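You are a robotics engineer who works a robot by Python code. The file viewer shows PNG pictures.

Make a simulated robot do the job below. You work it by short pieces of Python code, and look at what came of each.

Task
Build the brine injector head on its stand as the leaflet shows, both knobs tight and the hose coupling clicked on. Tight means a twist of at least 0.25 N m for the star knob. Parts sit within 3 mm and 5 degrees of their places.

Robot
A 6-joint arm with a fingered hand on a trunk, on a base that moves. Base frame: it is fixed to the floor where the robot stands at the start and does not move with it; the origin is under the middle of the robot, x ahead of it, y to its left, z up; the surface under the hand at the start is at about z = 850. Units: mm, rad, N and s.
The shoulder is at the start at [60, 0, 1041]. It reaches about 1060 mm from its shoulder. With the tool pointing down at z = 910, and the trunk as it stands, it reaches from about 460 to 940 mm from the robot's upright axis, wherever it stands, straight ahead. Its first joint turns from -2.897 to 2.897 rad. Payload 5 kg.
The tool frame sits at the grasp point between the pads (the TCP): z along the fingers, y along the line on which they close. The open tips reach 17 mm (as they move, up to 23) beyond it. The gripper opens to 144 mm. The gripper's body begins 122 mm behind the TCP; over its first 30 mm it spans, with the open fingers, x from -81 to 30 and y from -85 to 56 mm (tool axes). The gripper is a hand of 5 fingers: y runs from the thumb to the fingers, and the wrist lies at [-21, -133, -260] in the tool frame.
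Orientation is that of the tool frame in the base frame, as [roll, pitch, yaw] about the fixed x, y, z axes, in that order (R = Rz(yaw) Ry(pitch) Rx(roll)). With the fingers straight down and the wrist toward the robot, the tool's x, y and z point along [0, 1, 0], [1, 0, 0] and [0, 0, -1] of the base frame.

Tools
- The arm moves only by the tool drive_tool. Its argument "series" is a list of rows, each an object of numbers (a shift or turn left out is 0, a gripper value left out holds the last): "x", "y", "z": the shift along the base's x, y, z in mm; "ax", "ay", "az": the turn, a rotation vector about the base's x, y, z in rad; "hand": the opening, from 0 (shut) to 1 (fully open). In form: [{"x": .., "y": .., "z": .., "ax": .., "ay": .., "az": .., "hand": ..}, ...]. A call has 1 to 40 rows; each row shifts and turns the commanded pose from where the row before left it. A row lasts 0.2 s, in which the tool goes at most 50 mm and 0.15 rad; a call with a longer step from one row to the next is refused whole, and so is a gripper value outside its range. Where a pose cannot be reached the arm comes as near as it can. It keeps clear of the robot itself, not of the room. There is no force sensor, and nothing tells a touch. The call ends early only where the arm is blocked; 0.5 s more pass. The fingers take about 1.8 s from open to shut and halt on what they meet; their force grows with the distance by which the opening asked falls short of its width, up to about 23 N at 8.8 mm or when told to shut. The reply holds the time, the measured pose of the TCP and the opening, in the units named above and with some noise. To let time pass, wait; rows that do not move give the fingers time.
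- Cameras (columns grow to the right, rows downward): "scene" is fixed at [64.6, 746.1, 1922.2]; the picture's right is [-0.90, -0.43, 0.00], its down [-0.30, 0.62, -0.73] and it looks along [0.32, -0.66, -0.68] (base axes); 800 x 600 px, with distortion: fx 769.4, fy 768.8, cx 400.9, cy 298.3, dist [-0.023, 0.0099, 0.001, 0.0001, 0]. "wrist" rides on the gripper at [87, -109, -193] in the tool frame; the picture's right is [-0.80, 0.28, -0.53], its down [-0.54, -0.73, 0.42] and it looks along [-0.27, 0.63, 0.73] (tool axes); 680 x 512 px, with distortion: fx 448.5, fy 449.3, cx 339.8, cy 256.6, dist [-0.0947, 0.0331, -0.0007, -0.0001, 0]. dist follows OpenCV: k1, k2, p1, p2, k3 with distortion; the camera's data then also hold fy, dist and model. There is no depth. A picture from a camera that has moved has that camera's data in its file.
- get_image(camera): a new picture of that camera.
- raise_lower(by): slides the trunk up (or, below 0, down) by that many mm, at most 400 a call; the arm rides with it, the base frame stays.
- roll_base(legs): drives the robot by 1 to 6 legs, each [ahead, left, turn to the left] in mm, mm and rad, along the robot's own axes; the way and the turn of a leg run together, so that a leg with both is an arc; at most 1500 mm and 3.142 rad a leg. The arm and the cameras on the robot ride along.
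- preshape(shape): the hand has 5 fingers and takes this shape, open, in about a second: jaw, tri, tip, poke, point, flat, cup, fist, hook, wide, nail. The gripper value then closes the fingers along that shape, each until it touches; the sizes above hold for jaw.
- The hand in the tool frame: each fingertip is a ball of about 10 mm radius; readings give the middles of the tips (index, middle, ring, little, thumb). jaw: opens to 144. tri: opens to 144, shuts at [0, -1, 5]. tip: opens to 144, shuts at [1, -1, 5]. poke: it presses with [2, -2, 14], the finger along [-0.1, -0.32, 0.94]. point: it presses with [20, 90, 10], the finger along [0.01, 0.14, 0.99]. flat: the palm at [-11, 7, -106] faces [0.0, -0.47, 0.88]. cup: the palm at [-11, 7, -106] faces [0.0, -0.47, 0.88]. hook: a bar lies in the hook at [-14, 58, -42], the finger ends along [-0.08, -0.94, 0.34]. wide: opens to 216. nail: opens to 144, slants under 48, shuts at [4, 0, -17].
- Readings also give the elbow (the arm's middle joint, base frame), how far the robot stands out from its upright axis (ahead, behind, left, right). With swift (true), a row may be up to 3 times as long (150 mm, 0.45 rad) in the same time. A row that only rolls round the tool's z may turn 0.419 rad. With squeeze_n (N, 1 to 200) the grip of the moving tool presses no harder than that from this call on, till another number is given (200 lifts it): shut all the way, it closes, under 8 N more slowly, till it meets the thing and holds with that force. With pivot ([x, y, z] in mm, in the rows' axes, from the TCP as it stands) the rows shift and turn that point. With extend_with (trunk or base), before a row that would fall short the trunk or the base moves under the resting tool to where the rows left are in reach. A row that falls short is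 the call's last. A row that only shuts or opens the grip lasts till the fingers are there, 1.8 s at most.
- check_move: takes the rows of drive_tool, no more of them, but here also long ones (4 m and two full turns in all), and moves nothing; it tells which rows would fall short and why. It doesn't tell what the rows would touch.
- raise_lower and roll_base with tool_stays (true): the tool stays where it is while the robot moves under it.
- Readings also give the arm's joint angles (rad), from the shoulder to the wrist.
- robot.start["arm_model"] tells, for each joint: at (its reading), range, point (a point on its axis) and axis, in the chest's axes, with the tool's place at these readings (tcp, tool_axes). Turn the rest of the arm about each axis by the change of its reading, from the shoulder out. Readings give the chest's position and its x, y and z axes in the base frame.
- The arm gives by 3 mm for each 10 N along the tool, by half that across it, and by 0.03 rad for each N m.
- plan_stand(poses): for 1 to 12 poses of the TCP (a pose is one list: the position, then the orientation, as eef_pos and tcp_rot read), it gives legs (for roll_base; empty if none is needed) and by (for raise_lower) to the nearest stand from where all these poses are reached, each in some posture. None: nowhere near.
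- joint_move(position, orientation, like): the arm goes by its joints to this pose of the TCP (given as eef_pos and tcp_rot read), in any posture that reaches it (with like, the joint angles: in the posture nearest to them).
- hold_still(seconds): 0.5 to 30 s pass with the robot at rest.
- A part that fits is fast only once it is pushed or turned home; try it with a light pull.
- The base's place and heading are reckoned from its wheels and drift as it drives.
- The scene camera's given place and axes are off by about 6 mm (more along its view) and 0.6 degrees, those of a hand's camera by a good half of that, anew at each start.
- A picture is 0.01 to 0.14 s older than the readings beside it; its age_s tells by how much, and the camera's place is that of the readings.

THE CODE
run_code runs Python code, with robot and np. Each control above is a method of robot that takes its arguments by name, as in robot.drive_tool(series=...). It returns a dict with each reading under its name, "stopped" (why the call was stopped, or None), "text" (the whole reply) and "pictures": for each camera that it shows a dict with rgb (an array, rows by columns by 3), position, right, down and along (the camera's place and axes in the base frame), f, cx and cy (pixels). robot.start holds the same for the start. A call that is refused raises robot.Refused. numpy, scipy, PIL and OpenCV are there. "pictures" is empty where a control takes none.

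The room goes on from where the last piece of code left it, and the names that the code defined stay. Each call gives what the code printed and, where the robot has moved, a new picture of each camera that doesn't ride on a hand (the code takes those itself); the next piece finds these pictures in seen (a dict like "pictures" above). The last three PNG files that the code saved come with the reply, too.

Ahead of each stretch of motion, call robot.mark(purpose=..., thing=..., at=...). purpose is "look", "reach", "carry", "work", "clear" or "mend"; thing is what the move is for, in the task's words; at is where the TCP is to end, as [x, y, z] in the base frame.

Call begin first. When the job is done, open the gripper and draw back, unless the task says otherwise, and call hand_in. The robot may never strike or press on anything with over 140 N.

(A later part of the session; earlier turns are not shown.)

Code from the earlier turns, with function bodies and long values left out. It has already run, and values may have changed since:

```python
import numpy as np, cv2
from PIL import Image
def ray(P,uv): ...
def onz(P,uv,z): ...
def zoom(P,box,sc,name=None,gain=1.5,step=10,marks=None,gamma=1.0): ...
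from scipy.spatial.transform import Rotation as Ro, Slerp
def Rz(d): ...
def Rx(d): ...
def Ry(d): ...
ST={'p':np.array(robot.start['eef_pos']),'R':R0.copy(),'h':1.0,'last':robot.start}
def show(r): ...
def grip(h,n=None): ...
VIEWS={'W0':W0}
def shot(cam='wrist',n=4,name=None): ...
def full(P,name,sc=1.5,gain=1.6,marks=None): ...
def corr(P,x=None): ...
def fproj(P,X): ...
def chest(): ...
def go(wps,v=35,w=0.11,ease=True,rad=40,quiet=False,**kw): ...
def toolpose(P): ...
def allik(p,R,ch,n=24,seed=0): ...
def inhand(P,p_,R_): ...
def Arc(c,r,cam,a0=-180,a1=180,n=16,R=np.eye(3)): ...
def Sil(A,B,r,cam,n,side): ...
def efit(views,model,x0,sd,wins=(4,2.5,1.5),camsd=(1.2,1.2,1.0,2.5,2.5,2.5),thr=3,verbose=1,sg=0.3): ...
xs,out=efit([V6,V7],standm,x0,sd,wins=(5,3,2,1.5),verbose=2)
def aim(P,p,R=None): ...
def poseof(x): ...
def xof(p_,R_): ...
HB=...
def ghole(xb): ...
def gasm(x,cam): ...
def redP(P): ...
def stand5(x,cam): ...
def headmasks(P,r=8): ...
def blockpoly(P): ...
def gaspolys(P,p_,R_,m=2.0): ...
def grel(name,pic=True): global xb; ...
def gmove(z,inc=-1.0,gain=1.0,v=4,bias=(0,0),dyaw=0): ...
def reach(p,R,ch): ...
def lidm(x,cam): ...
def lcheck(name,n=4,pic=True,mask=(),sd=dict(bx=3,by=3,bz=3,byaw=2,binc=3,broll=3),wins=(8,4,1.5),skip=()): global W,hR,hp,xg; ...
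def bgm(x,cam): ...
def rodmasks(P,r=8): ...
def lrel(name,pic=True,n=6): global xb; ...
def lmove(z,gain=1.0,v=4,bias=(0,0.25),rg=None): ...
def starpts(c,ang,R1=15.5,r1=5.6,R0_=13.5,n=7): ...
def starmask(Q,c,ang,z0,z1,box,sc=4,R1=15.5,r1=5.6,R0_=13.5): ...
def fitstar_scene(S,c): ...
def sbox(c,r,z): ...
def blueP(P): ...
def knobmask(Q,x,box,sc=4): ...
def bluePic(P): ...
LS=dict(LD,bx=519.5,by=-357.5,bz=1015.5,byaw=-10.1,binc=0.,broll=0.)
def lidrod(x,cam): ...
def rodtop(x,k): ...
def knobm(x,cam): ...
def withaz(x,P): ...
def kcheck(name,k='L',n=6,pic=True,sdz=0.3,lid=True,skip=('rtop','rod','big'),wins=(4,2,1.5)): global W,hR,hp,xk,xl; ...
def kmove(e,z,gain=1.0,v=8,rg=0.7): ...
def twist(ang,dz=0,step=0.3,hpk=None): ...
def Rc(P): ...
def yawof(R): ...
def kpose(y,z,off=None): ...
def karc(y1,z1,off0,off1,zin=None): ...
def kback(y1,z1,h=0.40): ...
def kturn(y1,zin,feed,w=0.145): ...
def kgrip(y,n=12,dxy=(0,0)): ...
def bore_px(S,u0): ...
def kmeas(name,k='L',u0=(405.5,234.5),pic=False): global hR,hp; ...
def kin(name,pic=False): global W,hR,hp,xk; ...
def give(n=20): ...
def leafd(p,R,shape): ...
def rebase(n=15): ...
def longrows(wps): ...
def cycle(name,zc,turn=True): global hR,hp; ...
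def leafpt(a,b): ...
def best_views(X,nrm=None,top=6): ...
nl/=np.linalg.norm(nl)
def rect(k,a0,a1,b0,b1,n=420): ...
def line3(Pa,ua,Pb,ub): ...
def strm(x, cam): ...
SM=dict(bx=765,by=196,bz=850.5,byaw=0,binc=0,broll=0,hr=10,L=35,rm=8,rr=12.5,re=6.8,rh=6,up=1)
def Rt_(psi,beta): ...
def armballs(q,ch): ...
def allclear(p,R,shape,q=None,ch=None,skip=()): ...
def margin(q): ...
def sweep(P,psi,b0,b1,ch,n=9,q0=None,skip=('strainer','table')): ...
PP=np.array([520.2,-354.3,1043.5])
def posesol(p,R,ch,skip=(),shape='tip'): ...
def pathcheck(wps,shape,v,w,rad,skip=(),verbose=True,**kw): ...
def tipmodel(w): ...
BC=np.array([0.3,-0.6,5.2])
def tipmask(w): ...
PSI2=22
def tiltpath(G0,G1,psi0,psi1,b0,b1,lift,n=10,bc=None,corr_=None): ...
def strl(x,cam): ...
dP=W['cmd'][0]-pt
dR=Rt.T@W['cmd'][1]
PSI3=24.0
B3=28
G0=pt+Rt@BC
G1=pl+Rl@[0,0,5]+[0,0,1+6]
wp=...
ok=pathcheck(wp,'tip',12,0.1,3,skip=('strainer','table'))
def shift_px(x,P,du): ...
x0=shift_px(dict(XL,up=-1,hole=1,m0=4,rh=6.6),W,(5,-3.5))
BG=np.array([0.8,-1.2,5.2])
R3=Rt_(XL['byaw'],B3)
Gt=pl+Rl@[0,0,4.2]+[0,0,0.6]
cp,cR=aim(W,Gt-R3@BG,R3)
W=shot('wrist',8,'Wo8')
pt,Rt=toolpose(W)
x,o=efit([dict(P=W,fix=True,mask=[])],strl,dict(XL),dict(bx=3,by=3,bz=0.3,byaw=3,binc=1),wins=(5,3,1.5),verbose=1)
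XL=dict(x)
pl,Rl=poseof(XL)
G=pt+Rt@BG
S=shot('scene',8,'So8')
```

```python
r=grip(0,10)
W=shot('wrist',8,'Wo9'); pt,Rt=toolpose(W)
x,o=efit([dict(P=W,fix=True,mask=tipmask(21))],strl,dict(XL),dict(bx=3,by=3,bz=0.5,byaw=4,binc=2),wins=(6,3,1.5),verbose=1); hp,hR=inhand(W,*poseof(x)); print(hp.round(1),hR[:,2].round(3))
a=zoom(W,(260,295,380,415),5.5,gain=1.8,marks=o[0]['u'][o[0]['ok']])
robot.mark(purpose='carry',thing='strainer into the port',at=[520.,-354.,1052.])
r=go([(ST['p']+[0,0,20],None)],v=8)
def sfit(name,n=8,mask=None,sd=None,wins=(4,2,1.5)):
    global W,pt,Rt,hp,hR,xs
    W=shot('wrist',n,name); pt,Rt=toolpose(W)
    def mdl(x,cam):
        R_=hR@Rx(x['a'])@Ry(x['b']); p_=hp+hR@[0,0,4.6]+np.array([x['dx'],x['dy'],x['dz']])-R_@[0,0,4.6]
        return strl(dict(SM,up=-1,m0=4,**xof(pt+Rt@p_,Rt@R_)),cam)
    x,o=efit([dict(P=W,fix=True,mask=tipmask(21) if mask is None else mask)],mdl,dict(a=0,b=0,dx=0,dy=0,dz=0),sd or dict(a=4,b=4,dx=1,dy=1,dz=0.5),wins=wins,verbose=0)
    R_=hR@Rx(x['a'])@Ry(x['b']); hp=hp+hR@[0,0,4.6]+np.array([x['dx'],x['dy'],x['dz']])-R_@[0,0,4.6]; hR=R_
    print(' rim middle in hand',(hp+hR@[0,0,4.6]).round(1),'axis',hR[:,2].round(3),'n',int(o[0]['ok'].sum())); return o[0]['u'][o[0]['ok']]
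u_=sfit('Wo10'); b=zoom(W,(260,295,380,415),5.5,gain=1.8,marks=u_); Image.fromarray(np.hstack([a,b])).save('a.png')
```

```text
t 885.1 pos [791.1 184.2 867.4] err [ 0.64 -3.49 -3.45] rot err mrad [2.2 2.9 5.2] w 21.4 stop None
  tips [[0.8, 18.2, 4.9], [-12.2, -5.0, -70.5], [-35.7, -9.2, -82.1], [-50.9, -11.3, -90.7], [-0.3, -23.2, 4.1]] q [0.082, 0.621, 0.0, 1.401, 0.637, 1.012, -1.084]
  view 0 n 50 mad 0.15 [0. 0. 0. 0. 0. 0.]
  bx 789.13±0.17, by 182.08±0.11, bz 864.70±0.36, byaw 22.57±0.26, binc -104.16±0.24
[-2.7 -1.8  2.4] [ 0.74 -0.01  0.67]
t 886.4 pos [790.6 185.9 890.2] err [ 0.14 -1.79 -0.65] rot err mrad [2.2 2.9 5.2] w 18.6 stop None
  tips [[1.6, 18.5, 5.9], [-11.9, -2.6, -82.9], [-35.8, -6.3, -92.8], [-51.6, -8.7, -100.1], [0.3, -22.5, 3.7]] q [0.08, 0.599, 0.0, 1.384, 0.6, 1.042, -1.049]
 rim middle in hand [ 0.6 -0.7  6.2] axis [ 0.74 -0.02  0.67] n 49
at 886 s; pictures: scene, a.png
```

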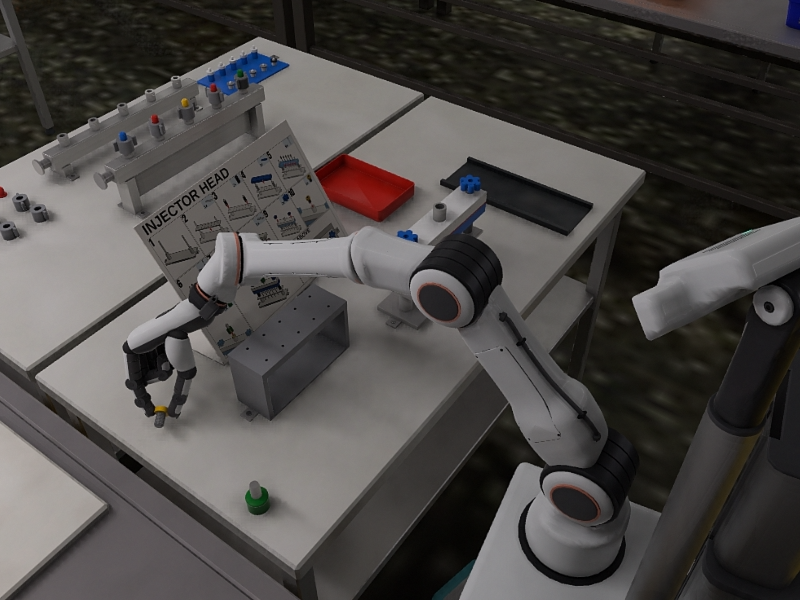

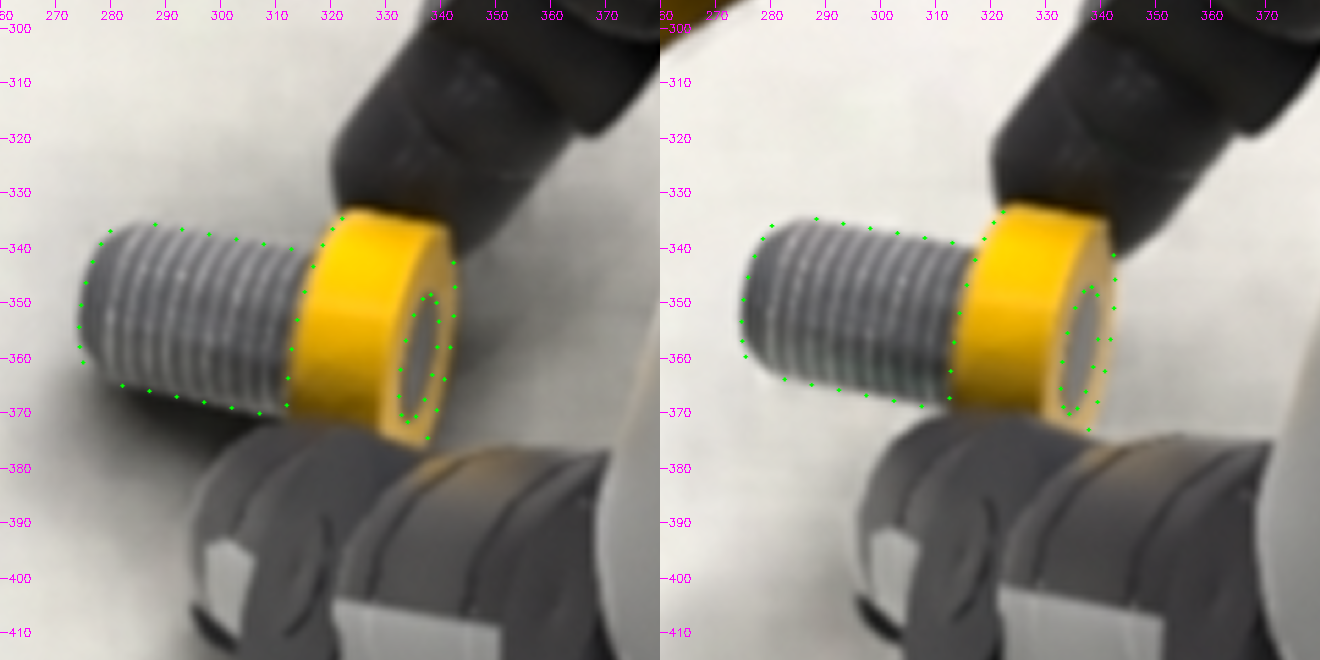

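```python
ch=chest(); SC=corr(S)['position']
def stpose(psi,hgt,xy=None):
    # strainer upright (mesh down), mesh end hgt above the port's top
    Rn=Rt_(psi,-47.8); u=Rn@hR[:,2]; M=Ro.from_rotvec(np.cross(u,[0,0,-1.])).as_matrix(); Rn=M@Rn
    end=np.r_[PP[:2] if xy is None else xy,PP[2]+hgt]; return end-Rn@(hp+hR[:,2]*SM['L']),Rn
def occl(p,R,q,X):
    H=np.array(HB['tip'],float)[:32]; Xw=p+H[:,:3]@R.T; r_=H[:,3]; J=armballs(q,ch); wr=p+R@[-21,-133,-260]
    F=[J[2]+(wr-J[2])*t for t in np.linspace(0,0.9,10)]+[J[1]+(J[2]-J[1])*t for t in np.linspace(0,1,8)]; Xw=np.vstack([Xw,F]); r_=np.r_[r_,np.linspace(85,50,10),np.full(8,90)]
    d=(X-SC)/np.linalg.norm(X-SC); return round(float((np.linalg.norm(np.cross(Xw-SC,d),axis=1)-r_).min()))
HB['tip']=tipmodel(22)
for psi in range(-100,31,10):
    p_,R_=stpose(psi,-24); sols=[q for q in allik(p_,R_,ch,n=8) if q[5]>0]
    if not sols: print(psi,'none'); continue
    q=max(sols,key=margin); cam=p_+R_@[87,-109,-193]; v=PP-cam; s_=PP-SC
    print(psi,q[3:].round(1),'margin %.2f'%margin(q),allclear(p_,R_,'tip',q,ch,('port','lid')),'sight',occl(p_,R_,q,PP),'angle between views %.0f'%np.degrees(np.arctan2(v[1],v[0])-np.arctan2(s_[1],s_[0])))
```

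```text
-100 [ 0.7 -2.2  2.7 -0.4] margin 0.13 (33, 'heads') sight -42 angle between views -94
-90 [ 1.  -1.8  2.3 -0.1] margin 0.52 (33, 'heads') sight -51 angle between views -84
-80 [ 1.2 -1.7  2.1  0. ] margin 0.79 (33, 'heads') sight -63 angle between views -74
-70 [ 1.3 -1.6  1.8  0.1] margin 1.02 (32, 'knobL') sight -59 angle between views -64
-60 [ 1.5 -1.5  1.6  0.2] margin 1.06 (31, 'knobL') sight -52 angle between views -54
-50 [ 1.7 -1.5  1.4  0.2] margin 0.91 (32, 'knobL') sight -50 angle between views -44
-40 [ 1.8 -1.4  1.2  0.2] margin 0.78 (33, 'knobL') sight -44 angle between views -34
-30 [ 1.9 -1.4  1.   0.2] margin 0.67 (33, 'heads') sight -44 angle between views -24
-20 [ 2.  -1.2  0.7  0.1] margin 0.58 (33, 'heads') sight -38 angle between views -14
-10 [ 2.1 -1.   0.5 -0.1] margin 0.51 (33, 'heads') sight -27 angle between views -4
0 [ 2.1 -0.5  0.3 -0.7] margin 0.32 (33, 'heads') sight -12 angle between views 6
10 [ 2.1  0.4  0.3 -1.7] margin 0.34 (29, 'knobL') sight -8 angle between views 16
20 [ 2.1  0.8  0.6 -2.3] margin 0.47 (27, 'knobL') sight -7 angle between views 26
30 [ 2.1  0.9  0.8 -2.6] margin 0.36 (26, 'knobL') sight -14 angle between views 36
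at 886 s; pictures: none, as the robot has not moved
```

```python
dP=W['cmd'][0]-pt; dR=Rt.T@W['cmd'][1]; p4,R4=stpose(-55,30)
wps=[(ST['p']+[-12,0,110],Rt_(15,22)@dR),(np.r_[690,20,1090],Rt_(-20,0)@dR),(np.r_[555,-250,1140],Rt_(-52,-42)@dR),(p4+dP,R4@dR)]
ok=pathcheck(wps,'tip',38,0.1,50,skip=('strainer',))
```

```text
24 every row is in reach
[789, 188, 905] 39 table q6 1.02 ; [785, 188, 942] 54 rack q6 1.00 ; [780, 185, 976] 75 leaf q6 1.00 ; [772, 175, 1001] 82 rack q6 0.99 ; [762, 156, 1018] 72 rack q6 0.97 ; [750, 133, 1030] 62 rack q6 0.95 ; [738, 111, 1042] 60 rack q6 0.96 ; [726, 88, 1054] 69 rack q6 0.97 ; [714, 66, 1066] 81 rack q6 1.01 ; [702, 43, 1078] 92 rack q6 1.05 ; [689, 18, 1088] 102 rack q6 1.10 ; [676, -8, 1095] 109 rack q6 1.20 ; [662, -37, 1101] 114 rack q6 1.29 ; [647, -66, 1106] 119 rack q6 1.38 ; [633, -94, 1111] 124 rack q6 1.45 ; [619, -123, 1116] 124 knobL q6 1.53 ; [604, -151, 1122] 100 knobL q6 1.59 ; [590, -180, 1127] 84 knobL q6 1.65 ; [576, -209, 1132] 78 knobL q6 1.70 ; [562, -238, 1135] 78 knobL q6 1.75 ; [550, -269, 1132] 75 knobL q6 1.73 ; [539, -303, 1124] 69 knobL q6 1.68 ; [528, -336, 1113] 55 port q6 1.63 ; [524, -350, 1109] 50 port q6 1.61 ; 
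q end [ 0.36  0.22  0.    1.47 -1.52  1.61  0.04] max dq 0.14
at 886 s; pictures: scene
```

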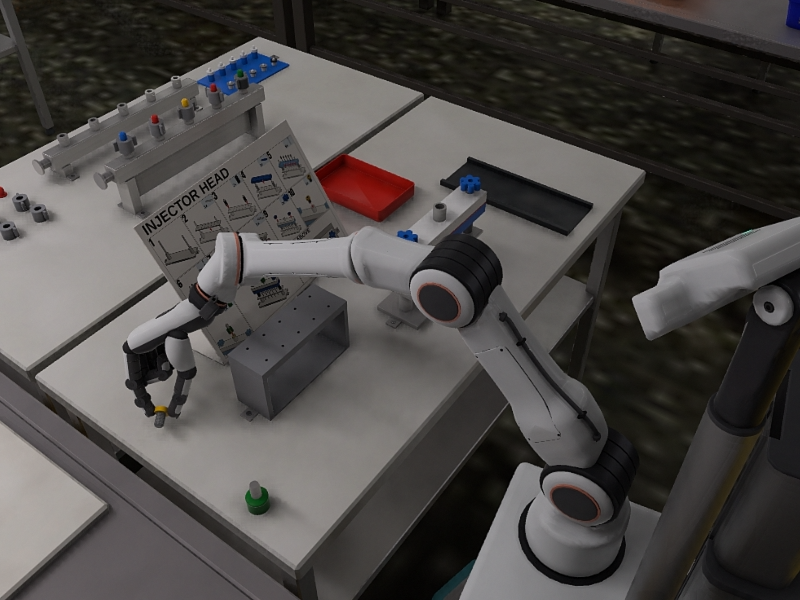

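```python
r=go(wps,v=38,w=0.1,rad=50)
u_=sfit('Wo11'); full(W,'a.png',1.5,1.4); zoom(W,(170,290,370,430),5,'b.png',gain=1.7,marks=u_); print(LS)
```

```text
t 892.1 pos [ 524.8 -352.4 1106.7] err [ 0.55 -2.52 -2.14] rot err mrad [ 5.  -0.1  2.8] w 18.6 stop None
  tips [[1.6, 18.5, 5.9], [-10.6, -3.2, -83.5], [-35.8, -6.3, -92.8], [-53.3, -8.6, -99.9], [0.3, -22.5, 3.7]] q [0.367, 0.223, 0.0, 1.473, -1.513, 1.597, 0.042]
 rim middle in hand [ 0.8 -1.   5.7] axis [ 0.74 -0.03  0.67] n 51
{'bx': 519.3, 'by': -354.3, 'bz': 1015.4, 'byaw': -9.7, 'binc': 0.0, 'broll': 0.0, 'bw': np.float64(28.0991828142188), 'bl': np.float64(129.7630340087345), 'bt': np.float64(24.015700557899258), 'rb': np.float64(5.6188991538791395), 'rs': np.float64(0.0), 'pn': np.float64(0.0), 'ps': np.float64(0.0), 'ph': np.float64(28.25845465997286), 'pr': np.float64(12.806807771749108), 'pi': np.float64(8.727750880746502), 'rnL': -0.6, 'rsL': -0.45, 'rnR': -0.1, 'rsR': -0.8, 'rz': 18.2}
at 892 s; pictures: scene, a.png, b.png
```

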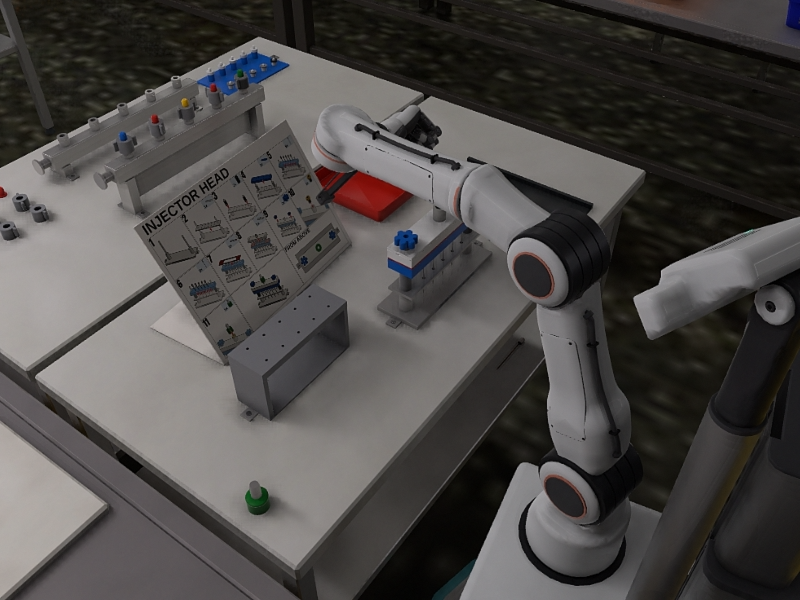

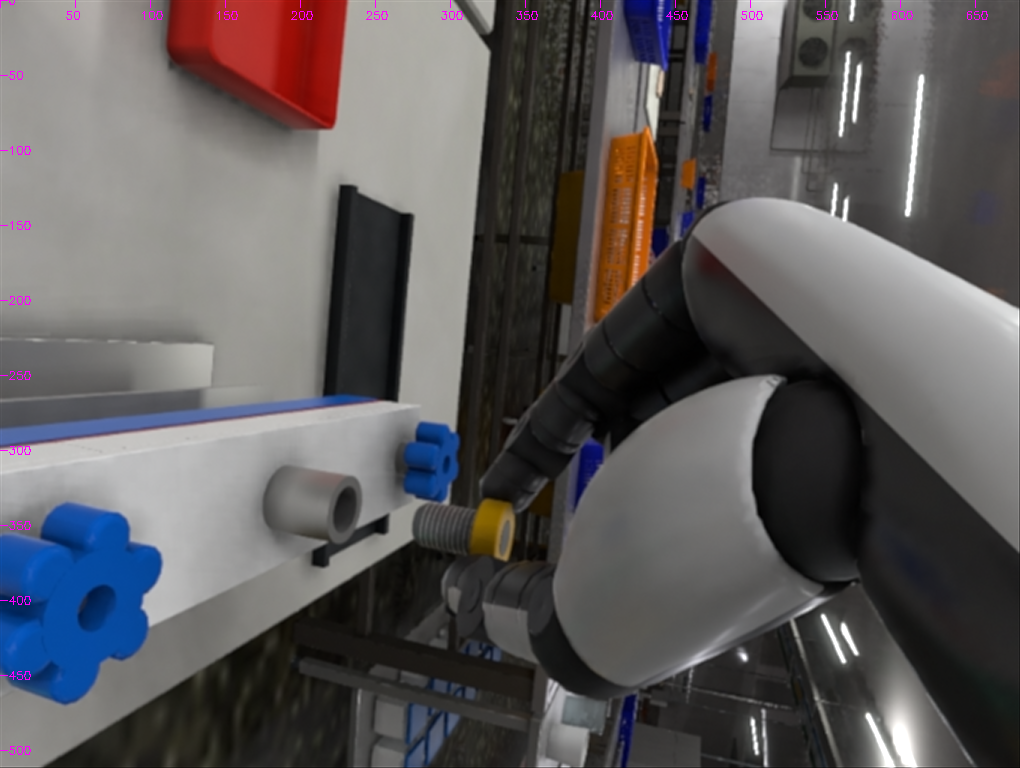

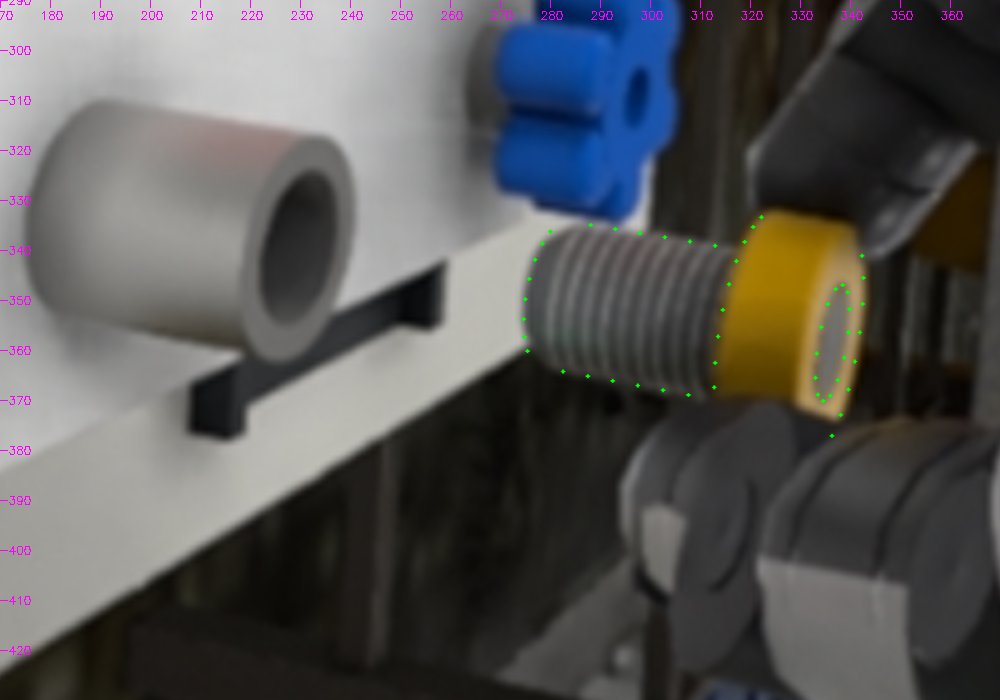

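```python
def portm(x,cam):
    m=lidm(x,cam); p_,R_=poseof(x)
    for k,s in (('L',110),('R',-110)): m['kb'+k]=Arc(p_+R_@[x['rn'+k],s+x['rs'+k],27.0],5.06,cam,-180,180,14,R_)
    return m
print(list(portm(LS,W['position']).keys()))
STM=np.array([[270,345],[276,332],[318,334],[322,328],[346,330],[346,380],[312,374],[274,366]],float)
def knobmask(P,x):
    out=[]
    for k in 'LR':
        c=rodtop(x,k); X=np.vstack([c+np.c_[22.5*np.cos(a_),22.5*np.sin(a_),0*a_+dz] for dz in (9,-18) for a_ in [np.arange(16)*np.pi/8]]); out.append(cv2.convexHull(fproj(corr(P),X).astype(np.float32)).reshape(-1,2))
    return out
def pfit(skip=(),wins=(6,3,1.5),extra=None,x0=None):
    global xl
    x0=dict(LS,bx=520.3,by=-354.3) if x0 is None else x0
    lidkeys=tuple(k for k in portm(x0,W['position']) if not k.startswith('kb'))
    views=[dict(P=W,fix=True,mask=(extra if extra is not None else [STM])+tipmask(21)+knobmask(W,x0),skip=('kb','hole')+tuple(skip)),dict(P=W,fix=True,mask=tipmask(21),skip=lidkeys)]
    xl,o=efit(views,portm,x0,dict(bx=3,by=3,bz=2,byaw=.5,binc=.4,broll=.4),wins=wins,verbose=1)
    p_,R_=poseof(xl); return p_+R_@[0,0,xl['ph']],np.vstack([oo['u'][oo['ok']] for oo in o])
pp,up_=pfit(); end=pt+Rt@(hp+hR[:,2]*SM['L']); print('port',pp.round(1),'end-port',(end-pp).round(2),'axis',(Rt@hR[:,2]).round(3))
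zoom(W,(0,240,360,480),3.3,'a.png',gain=1.6,marks=up_,step=20);
```

```text
['Efar', 'Enear', 'EL', 'ER', 'bigL', 'bigR', 'ptop', 'pin', 'pfoot', 'pside-1', 'pside1', 'kbL', 'kbR']
  view 0 n 114 mad 0.34 [0. 0. 0. 0. 0. 0.]
  view 1 n 19 mad 0.55 [0. 0. 0. 0. 0. 0.]
  bx 519.06±0.12, by -356.16±0.24, bz 1014.83±0.14, byaw -9.53±0.04, binc -1.20±0.07, broll -0.04±0.10
port [ 519.1 -355.6 1043.1] end-port [ 1.34  2.21 30.75] axis [-0.  0. -1.]
at 892 s; pictures: a.png
```

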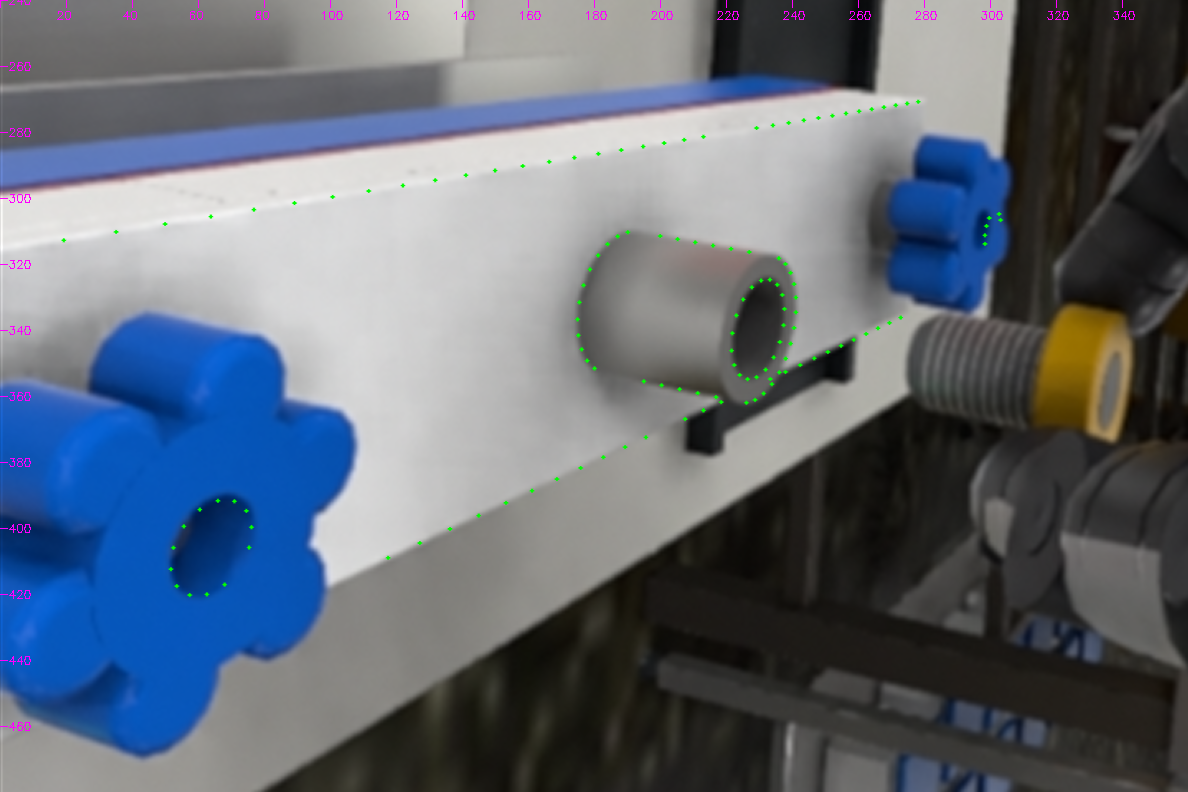

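```python
def portm(x,cam):
    m=lidm(x,cam); p_,R_=poseof(x)
    for k,s in (('L',110),('R',-110)): m['kb'+k]=Arc(p_+R_@[x['rn'+k]+x['kn'+k],s+x['rs'+k],x['kh'+k]],5.06,cam,-180,180,14,R_)
    return m
LS.update(khL=27.,khR=27.,knL=0.,knR=0.)
def pfit(skip=(),wins=(6,3,1.5),extra=None,x0=None,kb=True,**sd):
    global xl
    x0=dict(LS,bx=520.0,by=-354.5) if x0 is None else x0
    lidkeys=tuple(k for k in portm(x0,W['position']) if not k.startswith('kb'))
    views=[dict(P=W,fix=True,mask=(extra if extra is not None else [STM])+tipmask(21)+knobmask(W,x0),skip=('kb','big')+tuple(skip))]+([dict(P=W,fix=True,mask=tipmask(21),skip=lidkeys)] if kb else [])
    xl,o=efit(views,portm,x0,dict(dict(bx=3,by=3,bz=2,byaw=.5,binc=.25,broll=.25),**sd),wins=wins,verbose=1)
    p_,R_=poseof(xl); return p_+R_@[0,0,xl['ph']],np.vstack([oo['u'][oo['ok']] for oo in o])
pp,up_=pfit(kb=False); print('port',pp.round(1),'end-port',(end-pp).round(2))
Q=corr(W); 
for k,u0 in (('L',(64.5,405)),('R',(297,309.5))):
    c=rodtop(xl,k); d=ray(Q,u0)[0]; t=((c-Q['position'])[:2]@d[:2])/(d[:2]@d[:2]); X=Q['position']+t*d; print(k,(X-c).round(1),'top over lid',round(X[2]-xl['bz'],1))
zoom(W,(0,240,360,480),3.3,'a.png',gain=1.6,marks=up_,step=20);
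```

```text
view 0 n 117 mad 0.3 [0. 0. 0. 0. 0. 0.]
  bx 518.97±0.14, by -356.05±0.28, bz 1014.68±0.17, byaw -9.84±0.06, binc -0.29±0.14, broll -0.11±0.10
port [ 518.9 -355.9 1042.9] end-port [ 1.54  2.54 30.89]
L [-0.3  0.3  6.5] top over lid 24.7
R [ 0.6 -0.2  7.8] top over lid 26.0
at 892 s; pictures: a.png
```

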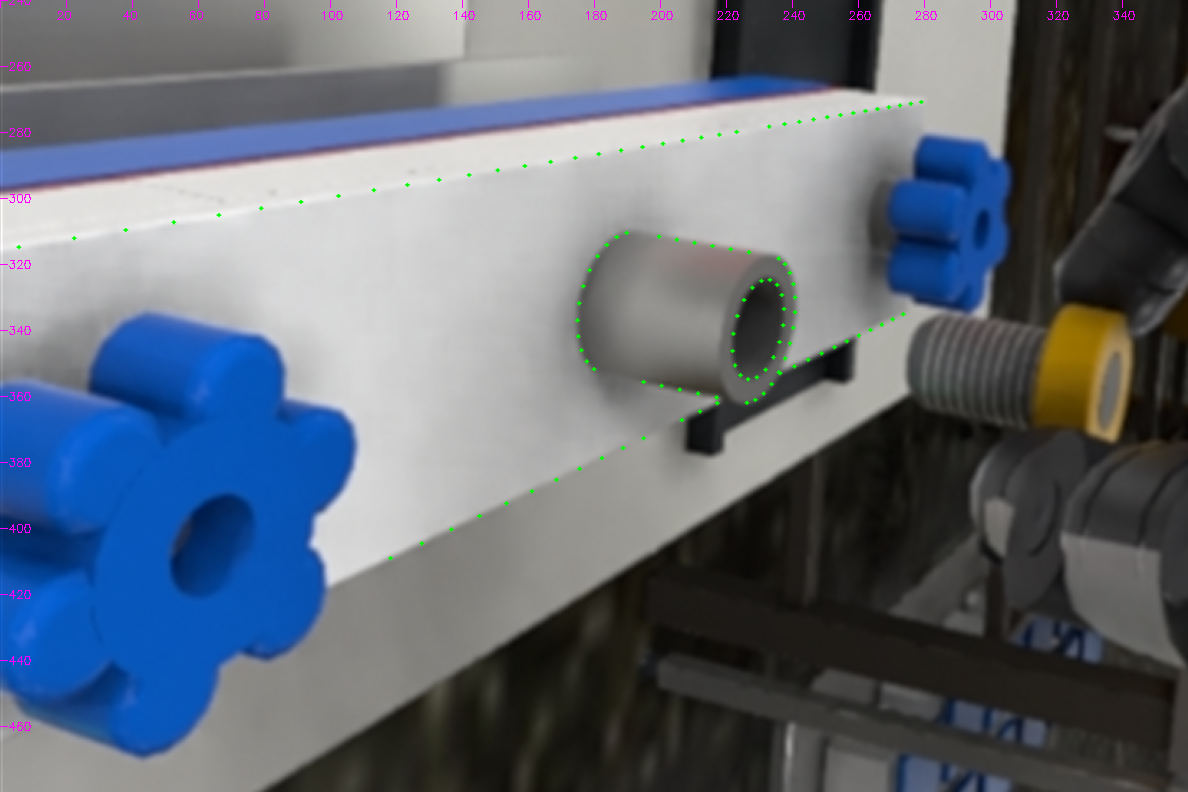

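```python
def smove(e,z,gain=0.8,v=8):
    u=Rt@hR[:,2]; M=Ro.from_rotvec(0.7*np.cross(u,[0,0,-1.])).as_matrix(); end=pt+Rt@(hp+hR[:,2]*SM['L']); ne=end-np.r_[gain*e[:2],e[2]-z]; Rn=M@Rt
    return go([aim(W,ne-Rn@(hp+hR[:,2]*SM['L']),Rn)],v=v,w=0.03,quiet=True)
e=end-np.array([519.35,-355.0,1043.0]); smove(e,4,0.9)
u_=sfit('Wo12'); pp,up_=pfit(kb=False); end=pt+Rt@(hp+hR[:,2]*SM['L']); print('port',pp.round(1),'end',end.round(1),'end-port',(end-pp).round(2),'axis',(Rt@hR[:,2]).round(3))
vd=(pp-W['position'])*[1,1,0]; vd/=np.linalg.norm(vd); print('depth, side',(end-pp)@vd,(end-pp)@np.cross([0,0,1],vd)); show(ST['last'])
zoom(W,(200,300,360,410),6.5,'a.png',gain=1.7,marks=np.vstack([u_,up_]));
```

```text
rim middle in hand [ 1.  -1.1  5.6] axis [ 0.74 -0.02  0.67] n 48
  view 0 n 102 mad 0.33 [0. 0. 0. 0. 0. 0.]
  bx 519.22±0.10, by -355.95±0.17, bz 1013.49±0.10, byaw -9.65±0.04, binc -0.59±0.08, broll -0.09±0.11
port [ 519.2 -355.7 1041.7] end [ 519.5 -355.3 1044.8] end-port [0.29 0.36 3.05] axis [-0.   -0.01 -1.  ]
depth, side -0.4499296298254347 0.09429334672727092
t 893.4 pos [ 523.9 -354.4 1079.8] err [ 0.76 -3.08 -2.22] rot err mrad [5.9 2.6 2.8] w 18.6 stop None
  tips [[1.6, 18.5, 5.9], [-10.6, -3.2, -83.5], [-35.8, -6.3, -92.8], [-53.3, -8.6, -99.9], [0.3, -22.5, 3.7]] q [0.37, 0.227, 0.0, 1.534, -1.51, 1.552, 0.117]
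at 893 s; pictures: scene, a.png
```

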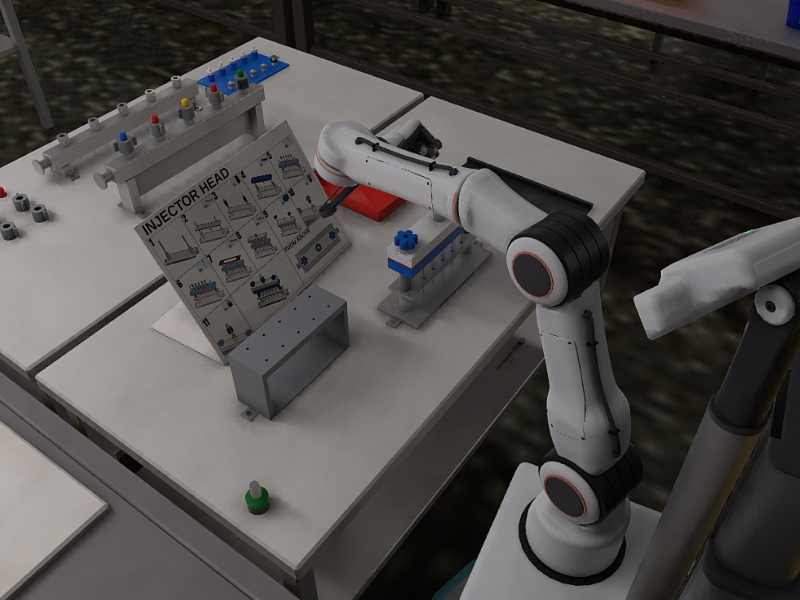

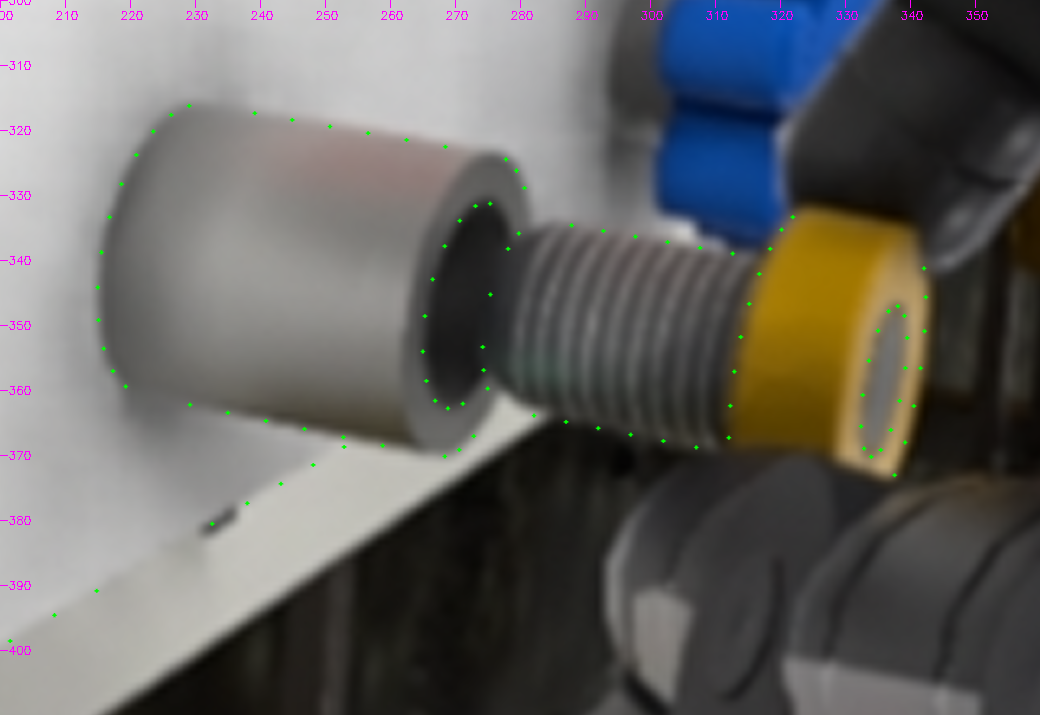

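```python
r=go([(ST['p']+[0,0.1,-10],None)],v=4)
def strl(x,cam):
    p_,R_=poseof(x); A=lambda s:p_+R_@[0,0,s]; m={}; Lv=x.get('Lv',x['L']-3.5)
    for sd_ in(-1,1):
        if Lv>x['hr']+x.get('m0',7)+1: m['mesh%d'%sd_]=Sil(A(x['hr']+x.get('m0',7)),A(Lv),x['rm'],cam,6,sd_)
        m['rim%d'%sd_]=Sil(A(1.5),A(x['hr']-1.5),x['rr'],cam,4,sd_)
    m['face']=Arc(A(0.3),x['rr']-0.3,cam,105,255,10,R_)
    m['sh']=Arc(A(x['hr']-0.4),x['rr']-0.2,cam,-75,75,12,R_)
    m['hole']=Arc(A(0),x['rh'],cam,-180,180,14,R_)
    if 'Lv' not in x: m['end']=Arc(A(x['L']-2),x['rm']-0.3,cam,-65,65,8,R_)
    return m
SM['Lv']=23
u_=sfit('Wo13'); STM2=np.array([[272,338],[292,330],[322,328],[346,330],[346,380],[312,374],[274,368]],float)
pp,up_=pfit(kb=False,extra=[STM2],x0=dict(xl)); end=pt+Rt@(hp+hR[:,2]*SM['L']); print('port',pp.round(1),'end-port',(end-pp).round(2),'axis',(Rt@hR[:,2]).round(3))
zoom(W,(200,300,360,410),6.5,'a.png',gain=1.7,marks=np.vstack([u_,up_]));
```

```text
t 894.5 pos [ 522.9 -355.1 1069.9] err [-0.24 -3.88 -2.12] rot err mrad [5.9 2.6 2.8] w 18.6 stop None
  tips [[1.6, 18.5, 5.9], [-10.6, -3.2, -83.5], [-35.8, -6.3, -92.8], [-53.3, -8.6, -99.9], [0.3, -22.5, 3.7]] q [0.37, 0.227, 0.0, 1.555, -1.51, 1.538, 0.143]
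 rim middle in hand [ 1.1 -1.2  5.5] axis [ 0.74 -0.02  0.67] n 41
  view 0 n 84 mad 0.29 [0. 0. 0. 0. 0. 0.]
  bx 518.84±0.12, by -355.95±0.22, bz 1014.96±0.14, byaw -9.62±0.04, binc -0.58±0.07, broll -0.09±0.14
port [ 518.8 -355.7 1043.2] end-port [-0.03  1.23 -6.45] axis [-0.01 -0.01 -1.  ]
at 895 s; pictures: scene, a.png
```

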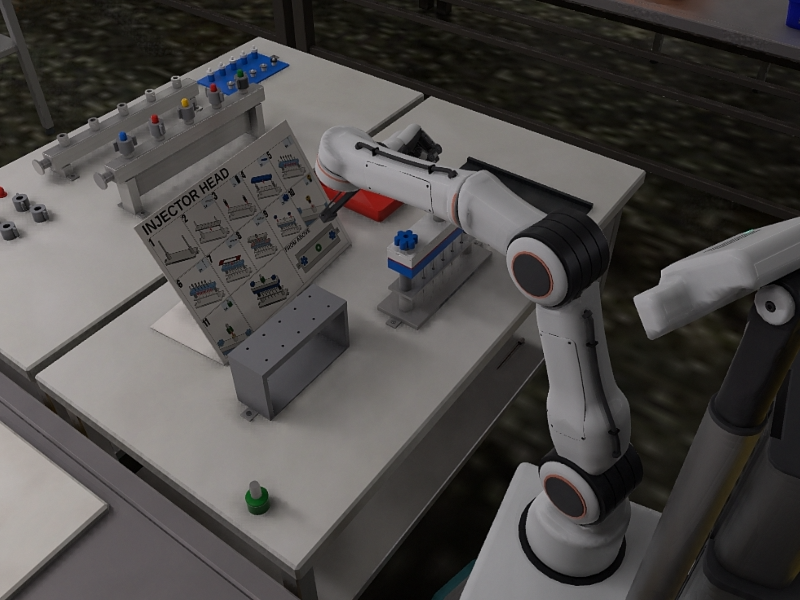

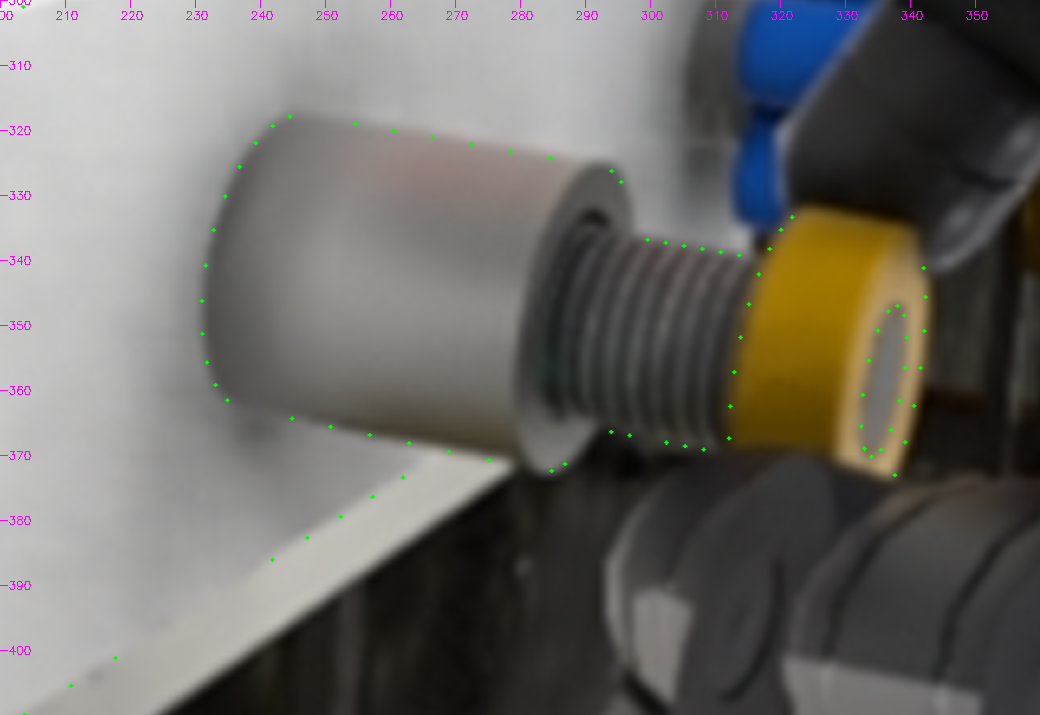

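```python
r=go([(ST['p']+[0,-0.3,-19.6],None)],v=4.5)
SM['Lv']=0
u_=sfit('Wo14',sd=dict(a=2,b=2,dx=1,dy=1,dz=0.7)); STM3=np.array([[308,338],[316,328],[346,330],[346,380],[308,378]],float)
pp,up_=pfit(kb=False,extra=[STM3],x0=dict(xl),skip=('pin','ptop')); sh=pt+Rt@(hp+hR[:,2]*SM['hr']); print('port',pp.round(1),'shoulder-port',(sh-pp).round(2),'axis',(Rt@hR[:,2]).round(3))
zoom(W,(230,300,370,410),7.5,'a.png',gain=1.7);
```

```text
t 896.2 pos [ 528.9 -350.8 1057.7] err [5.76 0.72 5.28] rot err mrad [-4.7 -3.1  6.3] w 19.3 stop None
  tips [[2.6, 10.8, 3.4], [-11.7, -2.6, -83.0], [-35.8, -6.3, -92.8], [-54.3, -8.2, -100.1], [1.2, -16.9, 3.0]] q [0.361, 0.241, 0.0, 1.574, -1.517, 1.52, 0.188]
 rim middle in hand [ 1.3 -4.   6.4] axis [ 0.79 -0.04  0.62] n 21
  view 0 n 86 mad 0.16 [0. 0. 0. 0. 0. 0.]
  bx 518.15±0.18, by -356.65±0.35, bz 1013.50±0.18, byaw -9.59±0.05, binc -0.63±0.10, broll -0.18±0.13
port [ 518.1 -356.3 1041.8] shoulder-port [3.97 6.52 4.95] axis [ 0.05  0.04 -1.  ]
at 896 s; pictures: scene, a.png
```

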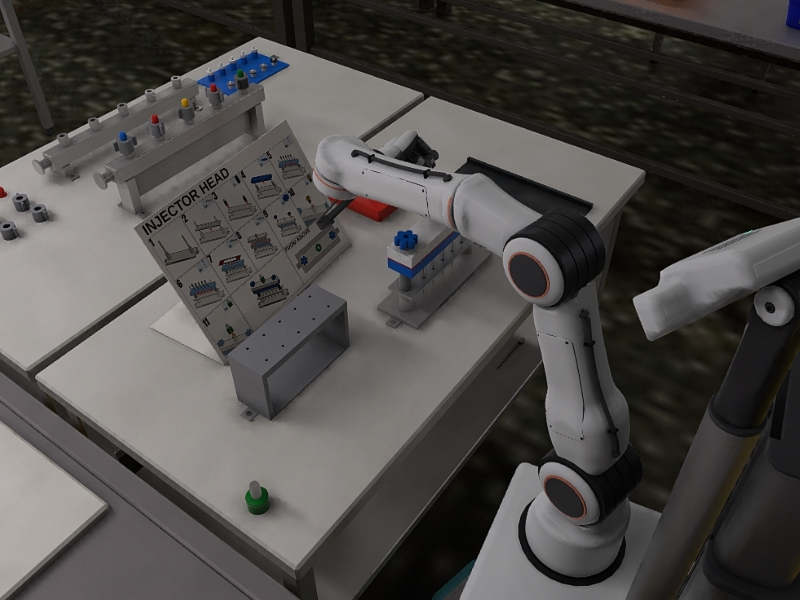

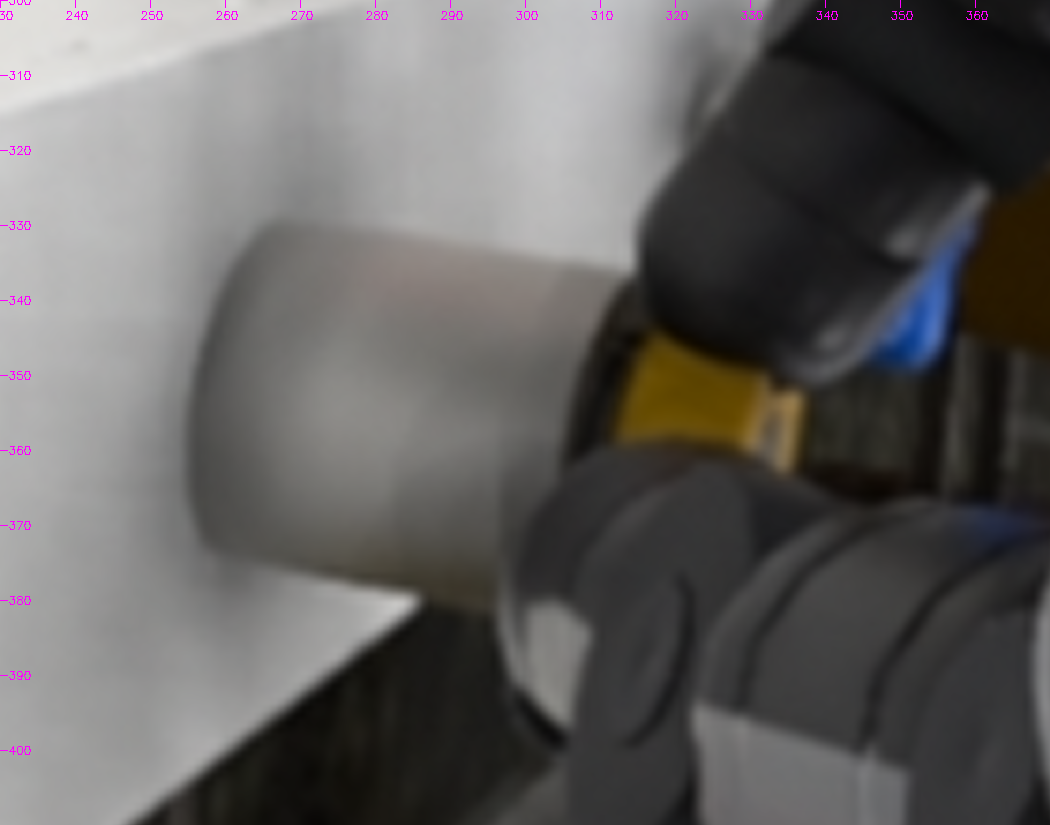

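```python
robot.mark(purpose='mend',thing='strainer',at=[529.,-351.,1060.])
r=go([(ST['p']+[5.5,4.0,8.5],None)],v=6)
r=robot.drive_tool(series=[dict(hand=0.3)]); ST['h']=0.3; show(r)
W=shot('wrist',8,'Wo15'); pt,Rt=toolpose(W)
zoom(W,(230,300,370,410),7.5,'a.png',gain=1.9);
```

```text
t 897.4 pos [ 530.9 -351.7 1058.6] err [ 2.26 -4.18 -2.32] rot err mrad [4.2 1.5 1.1] w 14.4 stop None
  tips [[1.4, 11.0, 3.9], [-12.1, -4.9, -76.8], [-36.4, -7.6, -87.0], [-51.7, -9.6, -95.2], [2.1, -15.2, 3.6]] q [0.358, 0.246, 0.0, 1.559, -1.511, 1.534, 0.169]
t 899.0 pos [ 530.5 -350.6 1058.8] err [ 1.86 -3.08 -2.12] rot err mrad [3.1 3.2 1.1] w 45.2 stop None
  tips [[0.2, 31.5, 5.2], [-13.3, -4.4, -67.8], [-35.9, -9.9, -79.0], [-50.4, -11.4, -87.9], [0.0, -32.8, 4.0]] q [0.36, 0.244, 0.0, 1.56, -1.513, 1.534, 0.169]
at 899 s; pictures: scene, a.png
```

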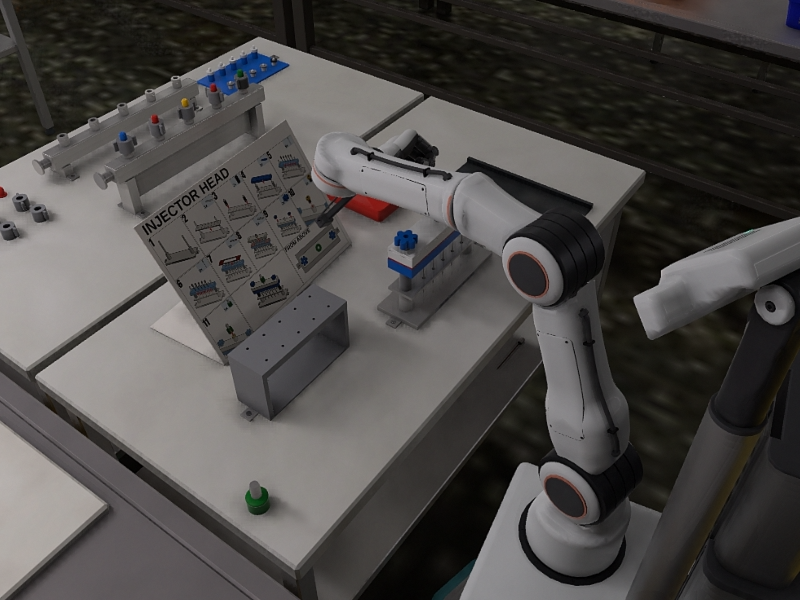

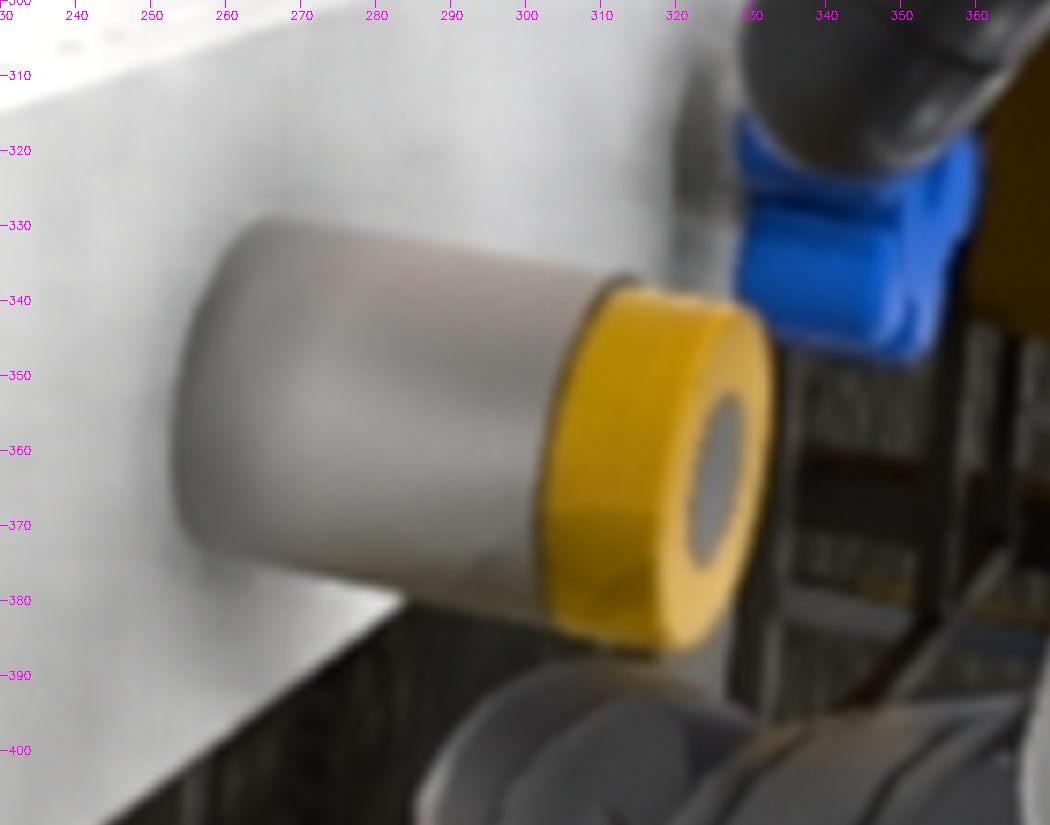

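```python
bs=best_views(np.array([556.5,243,875.]),None,40); print([(t[1],t[3]) for t in bs])
sel=bs[:2]+bs[4:40:6]
Image.fromarray(np.vstack([np.hstack([zoom(VIEWS[t[1]],(t[2][0]-60,t[2][1]-60,t[2][0]+60,t[2][1]+60),3,gain=1.6,step=20) for t in sel[i:i+4]]) for i in (0,4)])).save('b.png'); print([t[1] for t in sel])
f_=best_views(leafpt(0.33,0.15),nl,4); print(f_)
Image.fromarray(np.hstack([rect(t[1],0.2,0.6,-0.02,0.34,600) for t in f_[:2]])).save('a.png')
```

```text
[('Wm2', 211), ('Wm3', 211), ('Wm4', 233), ('Wd3', 259), ('Wd2', 260), ('Wd1', 261), ('Wd4', 265), ('Wm1', 268), ('W_c2', 268), ('Wd5', 274), ('Wm22', 669), ('Wm25', 670), ('Wm24', 671), ('Wm21', 672), ('Wm19', 672), ('Wm13', 674), ('Wm8', 675), ('Wm7', 676), ('Wm6', 676), ('Wm5', 692)]
Traceback (most recent call last):
  File "code358", line 3, in <module>
    Image.fromarray(np.vstack([np.hstack([zoom(VIEWS[t[1]],(t[2][0]-60,t[2][1]-60,t[2][0]+60,t[2][1]+60),3,gain=1.6,step=20) for t in sel[i:i+4]]) for i in (0,4)])).save('b.png'); print([t[1] for t in sel])
                    ~~~~~~~~~^^^^^^^^^^^^^^^^^^^^^^^^^^^^^^^^^^^^^^^^^^^^^^^^^^^^^^^^^^^^^^^^^^^^^^^^^^^^^^^^^^^^^^^^^^^^^^^^^^^^^^^^^^^^^^^^^^^^^^^^^^^^^^^^^^^^^^
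ValueError: all the input array dimensions except for the concatenation axis must match exactly, but along dimension 1, the array at index 0 has size 1440 and the array at index 1 has size 360
at 899 s; pictures: none, as the robot has not moved
```

```python
sel=[t for t in bs if t[1] in('Wm2','Wm4','Wd3','Wm1')]
Image.fromarray(np.hstack([zoom(VIEWS[t[1]],(t[2][0]-60,t[2][1]-70,t[2][0]+60,t[2][1]+60),3,gain=1.6,step=20) for t in sel])).save('b.png'); print([t[1] for t in sel])
f_=best_views(leafpt(0.4,0.15),nl,4); print(f_)
Image.fromarray(np.hstack([rect(t[1],0.2,0.62,-0.1,0.44,600) for t in f_[:2]])).save('a.png')
```

```text
['Wm2', 'Wm4', 'Wd3', 'Wm1']
[(np.float64(0.0020106694341366694), 'Wl12', array([111.,  39.]), 482), (np.float64(0.0020098798605841187), 'Wk18', array([119.,  48.]), 480), (np.float64(0.0020087220178487764), 'Wk19', array([119.,  47.]), 480), (np.float64(0.001982346731151557), 'Wk17', array([121.,  55.]), 486)]
at 899 s; pictures: b.png, a.png
```

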